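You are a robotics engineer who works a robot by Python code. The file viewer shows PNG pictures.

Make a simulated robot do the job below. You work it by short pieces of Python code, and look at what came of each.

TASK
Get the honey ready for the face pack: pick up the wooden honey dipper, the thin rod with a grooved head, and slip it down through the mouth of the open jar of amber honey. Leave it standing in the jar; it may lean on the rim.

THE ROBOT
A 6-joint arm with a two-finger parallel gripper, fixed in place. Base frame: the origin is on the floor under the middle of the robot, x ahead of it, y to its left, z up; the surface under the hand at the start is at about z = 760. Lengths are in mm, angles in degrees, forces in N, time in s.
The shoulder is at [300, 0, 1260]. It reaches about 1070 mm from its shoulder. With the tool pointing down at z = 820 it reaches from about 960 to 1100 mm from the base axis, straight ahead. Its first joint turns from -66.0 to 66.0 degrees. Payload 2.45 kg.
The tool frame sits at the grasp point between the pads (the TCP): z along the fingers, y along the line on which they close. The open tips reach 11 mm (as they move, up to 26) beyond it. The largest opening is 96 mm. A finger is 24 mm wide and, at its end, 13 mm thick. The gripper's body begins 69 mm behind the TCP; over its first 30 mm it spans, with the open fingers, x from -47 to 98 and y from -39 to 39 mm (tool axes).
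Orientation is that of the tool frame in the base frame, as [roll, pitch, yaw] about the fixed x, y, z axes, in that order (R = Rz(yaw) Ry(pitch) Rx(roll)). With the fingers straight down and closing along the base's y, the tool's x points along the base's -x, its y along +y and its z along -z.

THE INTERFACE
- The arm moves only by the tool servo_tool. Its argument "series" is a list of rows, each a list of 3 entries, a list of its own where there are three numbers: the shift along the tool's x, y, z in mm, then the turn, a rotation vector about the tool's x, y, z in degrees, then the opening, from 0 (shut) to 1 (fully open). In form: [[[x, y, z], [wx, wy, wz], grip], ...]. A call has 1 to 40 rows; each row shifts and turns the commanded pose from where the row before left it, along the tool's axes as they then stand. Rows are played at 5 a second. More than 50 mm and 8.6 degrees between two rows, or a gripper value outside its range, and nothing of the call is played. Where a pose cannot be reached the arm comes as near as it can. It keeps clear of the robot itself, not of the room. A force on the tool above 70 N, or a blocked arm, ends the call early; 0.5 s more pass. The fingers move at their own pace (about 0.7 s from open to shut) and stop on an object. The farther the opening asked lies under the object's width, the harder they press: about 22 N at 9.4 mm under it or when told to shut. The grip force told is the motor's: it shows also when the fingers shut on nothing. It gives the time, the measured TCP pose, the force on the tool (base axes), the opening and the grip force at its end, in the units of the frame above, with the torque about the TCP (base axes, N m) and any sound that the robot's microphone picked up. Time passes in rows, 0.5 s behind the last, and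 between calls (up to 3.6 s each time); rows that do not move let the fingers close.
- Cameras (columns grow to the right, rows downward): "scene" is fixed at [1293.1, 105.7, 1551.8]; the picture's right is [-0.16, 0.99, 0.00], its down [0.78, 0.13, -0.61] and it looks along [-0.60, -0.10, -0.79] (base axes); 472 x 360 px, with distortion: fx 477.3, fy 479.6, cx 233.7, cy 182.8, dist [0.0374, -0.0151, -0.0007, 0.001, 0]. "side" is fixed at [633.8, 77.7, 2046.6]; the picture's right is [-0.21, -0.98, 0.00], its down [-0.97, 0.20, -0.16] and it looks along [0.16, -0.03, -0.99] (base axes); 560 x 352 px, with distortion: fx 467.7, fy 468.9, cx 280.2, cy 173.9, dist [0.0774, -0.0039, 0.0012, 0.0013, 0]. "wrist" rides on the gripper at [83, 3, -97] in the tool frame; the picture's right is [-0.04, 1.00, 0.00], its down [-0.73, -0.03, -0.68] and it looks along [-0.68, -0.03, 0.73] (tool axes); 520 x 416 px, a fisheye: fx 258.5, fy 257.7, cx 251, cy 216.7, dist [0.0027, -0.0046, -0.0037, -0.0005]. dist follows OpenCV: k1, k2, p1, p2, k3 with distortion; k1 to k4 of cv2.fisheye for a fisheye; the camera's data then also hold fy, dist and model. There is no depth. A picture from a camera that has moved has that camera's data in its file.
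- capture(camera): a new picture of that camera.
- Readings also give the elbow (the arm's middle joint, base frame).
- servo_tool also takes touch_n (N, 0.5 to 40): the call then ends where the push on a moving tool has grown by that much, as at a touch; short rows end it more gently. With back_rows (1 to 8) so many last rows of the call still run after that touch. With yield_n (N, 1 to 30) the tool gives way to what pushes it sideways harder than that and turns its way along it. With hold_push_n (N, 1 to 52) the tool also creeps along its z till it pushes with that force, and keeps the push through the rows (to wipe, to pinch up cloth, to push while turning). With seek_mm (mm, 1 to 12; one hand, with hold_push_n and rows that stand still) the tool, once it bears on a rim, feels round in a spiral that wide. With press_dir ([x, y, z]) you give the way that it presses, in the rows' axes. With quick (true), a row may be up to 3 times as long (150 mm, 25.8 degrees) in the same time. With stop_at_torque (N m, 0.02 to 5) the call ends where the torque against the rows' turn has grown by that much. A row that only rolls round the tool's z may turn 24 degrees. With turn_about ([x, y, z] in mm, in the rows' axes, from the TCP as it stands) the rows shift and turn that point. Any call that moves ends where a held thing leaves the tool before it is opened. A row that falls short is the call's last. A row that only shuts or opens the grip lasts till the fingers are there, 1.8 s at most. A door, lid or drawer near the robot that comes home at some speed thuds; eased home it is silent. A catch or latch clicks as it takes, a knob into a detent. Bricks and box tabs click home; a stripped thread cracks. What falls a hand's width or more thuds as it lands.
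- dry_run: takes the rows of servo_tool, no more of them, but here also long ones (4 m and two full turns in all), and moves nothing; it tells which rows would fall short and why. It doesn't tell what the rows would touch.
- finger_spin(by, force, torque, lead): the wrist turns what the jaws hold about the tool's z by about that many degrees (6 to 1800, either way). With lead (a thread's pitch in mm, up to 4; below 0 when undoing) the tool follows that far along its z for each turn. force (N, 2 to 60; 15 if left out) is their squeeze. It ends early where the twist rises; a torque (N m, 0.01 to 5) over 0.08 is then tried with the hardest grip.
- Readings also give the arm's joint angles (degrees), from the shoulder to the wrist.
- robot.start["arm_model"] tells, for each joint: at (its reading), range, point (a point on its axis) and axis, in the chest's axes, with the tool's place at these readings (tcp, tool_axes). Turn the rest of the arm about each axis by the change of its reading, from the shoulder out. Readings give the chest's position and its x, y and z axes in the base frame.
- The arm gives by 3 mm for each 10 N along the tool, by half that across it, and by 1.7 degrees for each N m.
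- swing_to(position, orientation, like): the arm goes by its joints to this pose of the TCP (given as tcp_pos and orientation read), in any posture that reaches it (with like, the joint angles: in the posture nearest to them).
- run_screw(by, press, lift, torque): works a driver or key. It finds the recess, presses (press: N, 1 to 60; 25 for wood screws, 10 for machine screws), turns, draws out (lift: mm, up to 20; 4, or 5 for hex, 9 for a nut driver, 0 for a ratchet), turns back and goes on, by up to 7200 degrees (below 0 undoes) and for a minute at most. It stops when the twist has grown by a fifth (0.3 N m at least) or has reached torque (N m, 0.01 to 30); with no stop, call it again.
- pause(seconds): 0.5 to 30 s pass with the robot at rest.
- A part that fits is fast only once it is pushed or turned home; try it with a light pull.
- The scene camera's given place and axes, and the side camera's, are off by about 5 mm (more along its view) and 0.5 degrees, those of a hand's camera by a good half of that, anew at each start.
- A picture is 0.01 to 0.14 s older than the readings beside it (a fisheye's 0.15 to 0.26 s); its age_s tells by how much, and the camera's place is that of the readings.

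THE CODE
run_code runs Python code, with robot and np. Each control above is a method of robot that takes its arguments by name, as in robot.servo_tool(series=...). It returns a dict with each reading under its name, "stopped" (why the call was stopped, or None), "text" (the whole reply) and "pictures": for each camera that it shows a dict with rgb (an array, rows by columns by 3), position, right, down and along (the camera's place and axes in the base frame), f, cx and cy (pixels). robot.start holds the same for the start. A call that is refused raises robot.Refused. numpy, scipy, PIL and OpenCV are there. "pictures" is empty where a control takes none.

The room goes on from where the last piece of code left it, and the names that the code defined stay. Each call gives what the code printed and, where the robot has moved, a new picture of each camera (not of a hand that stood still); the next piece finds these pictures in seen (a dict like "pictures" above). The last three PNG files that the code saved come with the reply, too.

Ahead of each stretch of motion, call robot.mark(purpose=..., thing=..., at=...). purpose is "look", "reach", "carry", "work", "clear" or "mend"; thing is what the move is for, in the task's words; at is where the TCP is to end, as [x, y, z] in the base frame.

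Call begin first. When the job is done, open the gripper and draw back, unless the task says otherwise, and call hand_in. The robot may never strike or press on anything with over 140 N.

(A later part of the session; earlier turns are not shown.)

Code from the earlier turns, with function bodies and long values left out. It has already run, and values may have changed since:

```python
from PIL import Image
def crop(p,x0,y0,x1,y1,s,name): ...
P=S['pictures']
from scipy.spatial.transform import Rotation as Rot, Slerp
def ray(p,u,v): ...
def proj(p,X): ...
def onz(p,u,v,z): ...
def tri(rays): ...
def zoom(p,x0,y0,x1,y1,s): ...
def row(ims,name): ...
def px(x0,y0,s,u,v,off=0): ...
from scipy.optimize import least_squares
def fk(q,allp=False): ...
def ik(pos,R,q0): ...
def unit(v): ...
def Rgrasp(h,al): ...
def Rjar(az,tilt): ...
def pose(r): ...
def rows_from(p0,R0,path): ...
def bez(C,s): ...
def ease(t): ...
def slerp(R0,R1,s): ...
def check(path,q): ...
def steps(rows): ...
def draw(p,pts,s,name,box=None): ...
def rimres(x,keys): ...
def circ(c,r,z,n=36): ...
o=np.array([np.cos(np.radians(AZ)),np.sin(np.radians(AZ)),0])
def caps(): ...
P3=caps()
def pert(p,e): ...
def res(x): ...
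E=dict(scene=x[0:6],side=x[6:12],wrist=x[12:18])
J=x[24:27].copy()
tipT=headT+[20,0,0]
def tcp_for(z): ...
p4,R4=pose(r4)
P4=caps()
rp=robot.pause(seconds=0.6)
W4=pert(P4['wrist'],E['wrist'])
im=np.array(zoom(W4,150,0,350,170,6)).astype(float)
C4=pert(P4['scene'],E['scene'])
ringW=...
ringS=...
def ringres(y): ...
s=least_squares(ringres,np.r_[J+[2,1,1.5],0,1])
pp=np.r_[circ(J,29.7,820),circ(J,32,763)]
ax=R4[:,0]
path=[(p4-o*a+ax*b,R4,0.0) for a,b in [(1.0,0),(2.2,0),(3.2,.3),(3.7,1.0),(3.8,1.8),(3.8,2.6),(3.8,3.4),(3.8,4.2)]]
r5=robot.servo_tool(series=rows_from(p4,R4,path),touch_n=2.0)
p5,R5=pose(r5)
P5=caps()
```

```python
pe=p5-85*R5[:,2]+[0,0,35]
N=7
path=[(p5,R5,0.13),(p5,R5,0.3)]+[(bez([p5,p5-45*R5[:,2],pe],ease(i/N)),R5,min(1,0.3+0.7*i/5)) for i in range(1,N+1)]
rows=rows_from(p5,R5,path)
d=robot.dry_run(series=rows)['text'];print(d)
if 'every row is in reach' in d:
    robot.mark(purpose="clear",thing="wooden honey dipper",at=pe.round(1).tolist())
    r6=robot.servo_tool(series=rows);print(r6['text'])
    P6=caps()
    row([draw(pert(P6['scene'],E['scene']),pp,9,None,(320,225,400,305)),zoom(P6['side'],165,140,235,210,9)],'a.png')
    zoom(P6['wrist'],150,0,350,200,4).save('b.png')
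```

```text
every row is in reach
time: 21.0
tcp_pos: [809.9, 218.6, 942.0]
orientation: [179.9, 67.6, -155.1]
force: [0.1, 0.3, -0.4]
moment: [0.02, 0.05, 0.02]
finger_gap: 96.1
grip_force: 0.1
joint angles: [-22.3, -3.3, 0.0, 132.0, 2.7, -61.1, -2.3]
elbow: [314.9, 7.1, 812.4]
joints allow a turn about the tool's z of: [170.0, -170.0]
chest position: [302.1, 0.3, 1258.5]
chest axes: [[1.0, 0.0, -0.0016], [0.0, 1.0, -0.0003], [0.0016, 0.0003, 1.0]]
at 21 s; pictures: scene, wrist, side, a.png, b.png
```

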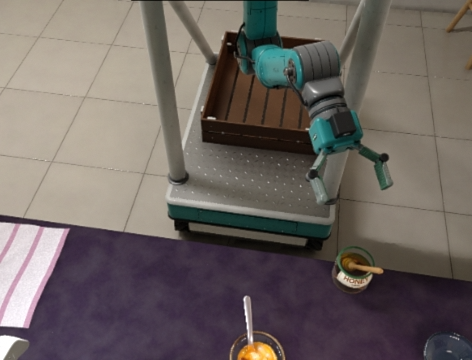

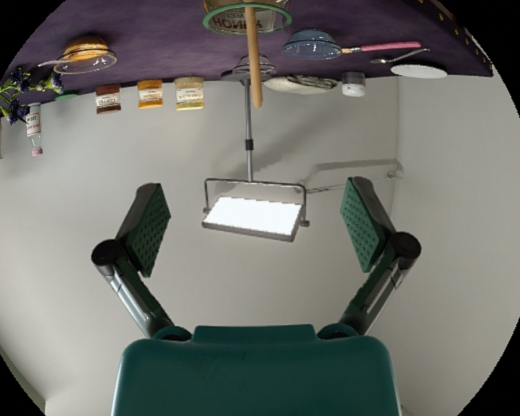

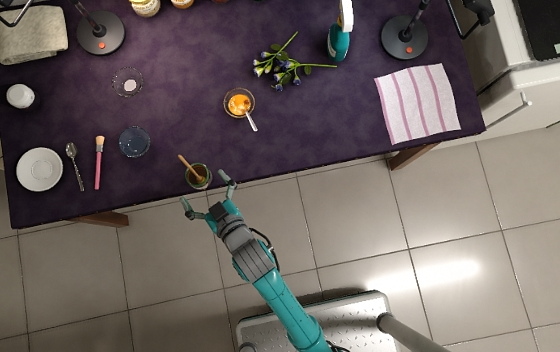

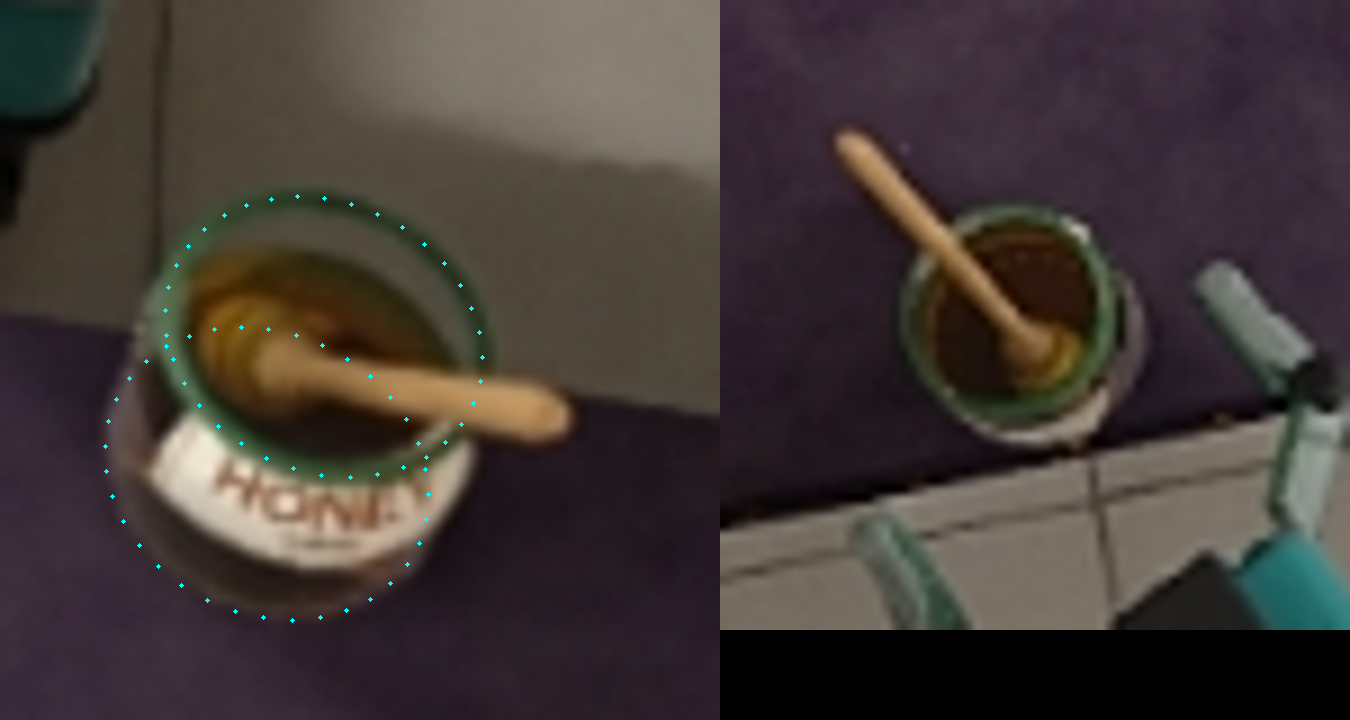

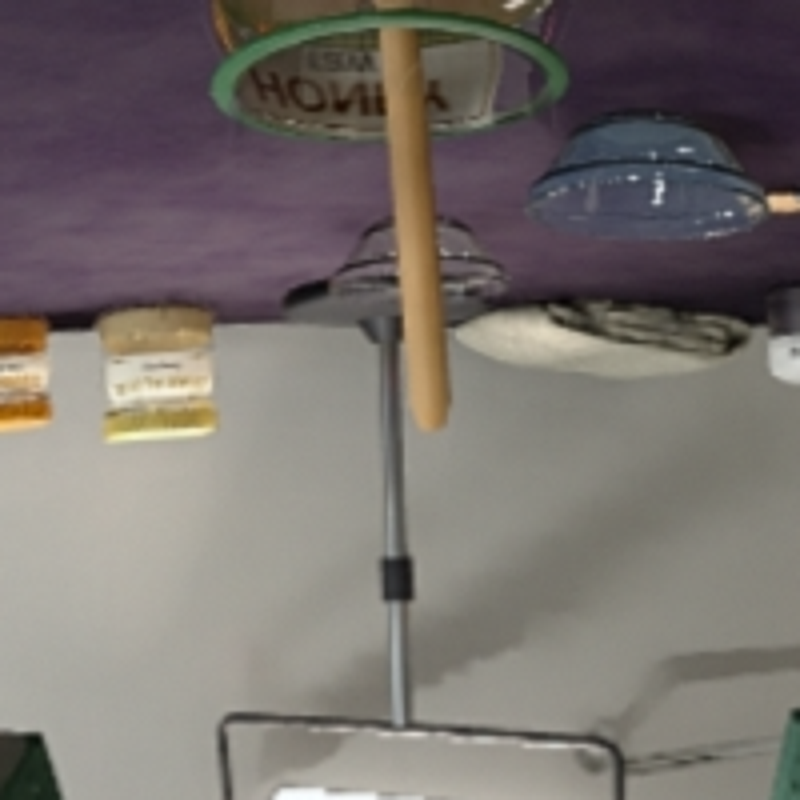

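```python
print(robot.pause(seconds=1.5)['text'])
P7=caps()
T,e=tri([ray(pert(P6['scene'],E['scene']),*px(320,225,9,553,415)),ray(pert(P6['side'],E['side']),*px(165,140,9,846,138,720)),ray(pert(P6['wrist'],E['wrist']),*px(150,0,4,431,428))]);print('tail',T.round(1),e)
row([zoom(P6['scene'],320,225,400,305,8),zoom(P7['scene'],320,225,400,305,8)],'a.png')
row([zoom(P6['wrist'],190,0,310,120,5),zoom(P7['wrist'],190,0,310,120,5)],'b.png')
```

```text
time: 22.5
tcp_pos: [810.2, 218.7, 941.9]
orientation: [179.9, 67.6, -155.1]
force: [-0.9, -0.4, -0.7]
mean force: [-0.01, -0.06, -0.06]
moment: [-0.01, -0.04, 0.02]
finger_gap: 96.1
grip_force: 0.0
joint angles: [-22.3, -3.3, 0.0, 132.0, 2.7, -61.0, -2.3]
elbow: [314.9, 7.1, 812.4]
chest position: [302.1, 0.3, 1258.5]
chest axes: [[1.0, 0.0, -0.0016], [0.0, 1.0, -0.0003], [0.0016, 0.0003, 1.0]]
tail [915.9 273.3 884.8] [0.5, 0.5, 0.5]
at 22 s; pictures: scene, wrist, side, a.png, b.png
```

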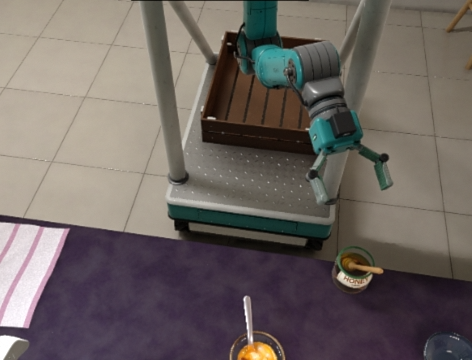

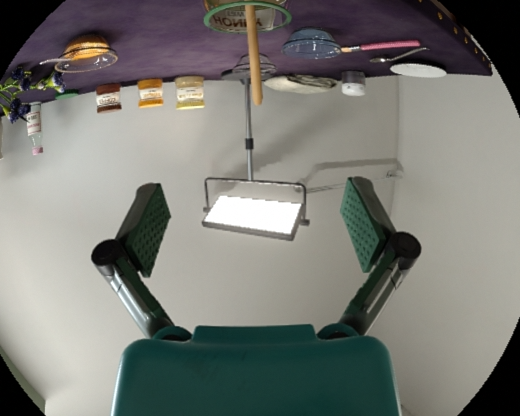

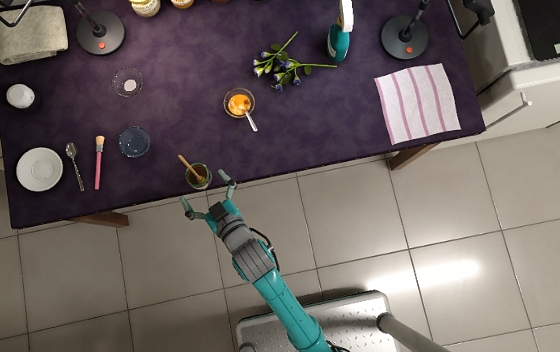

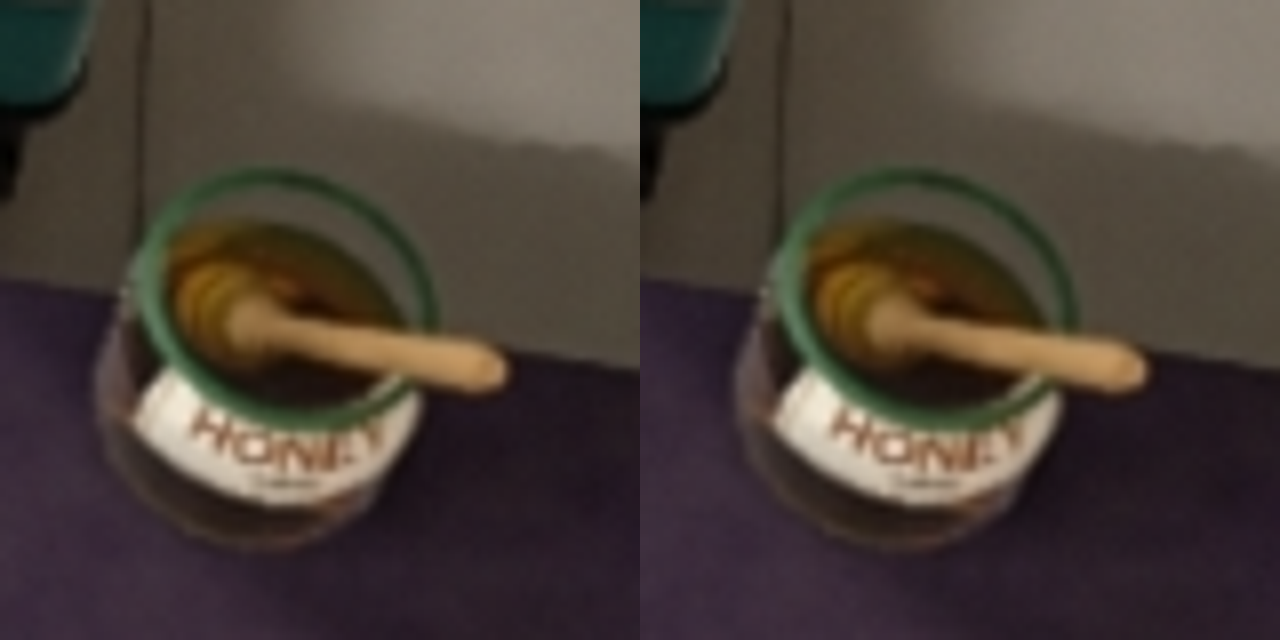

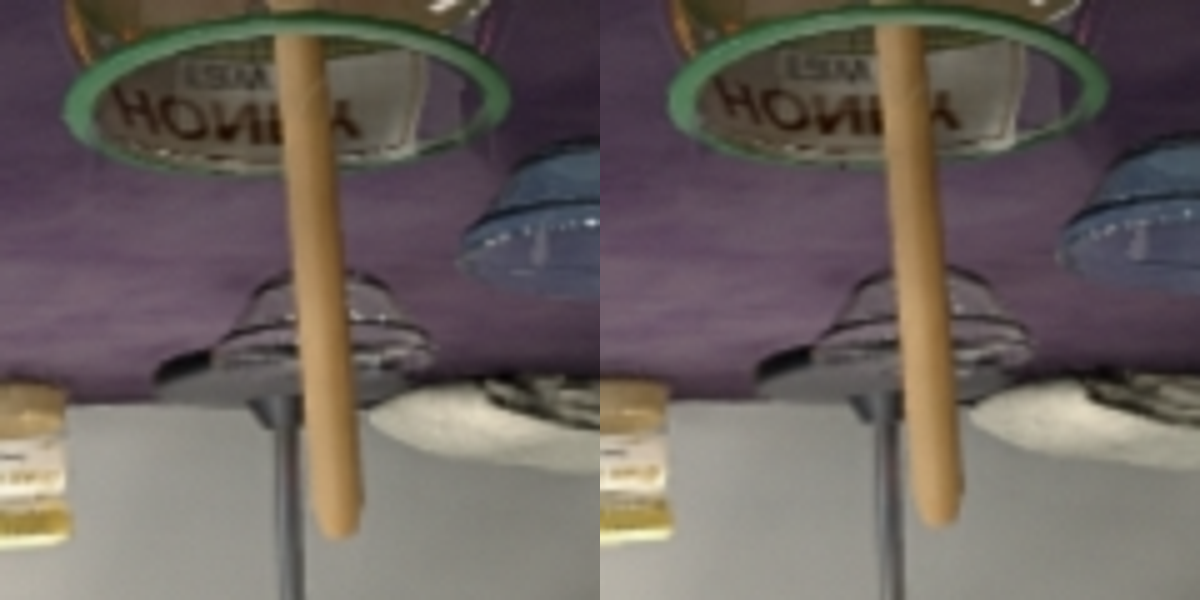

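Request:
hand_in()

```text
Handed in.
```

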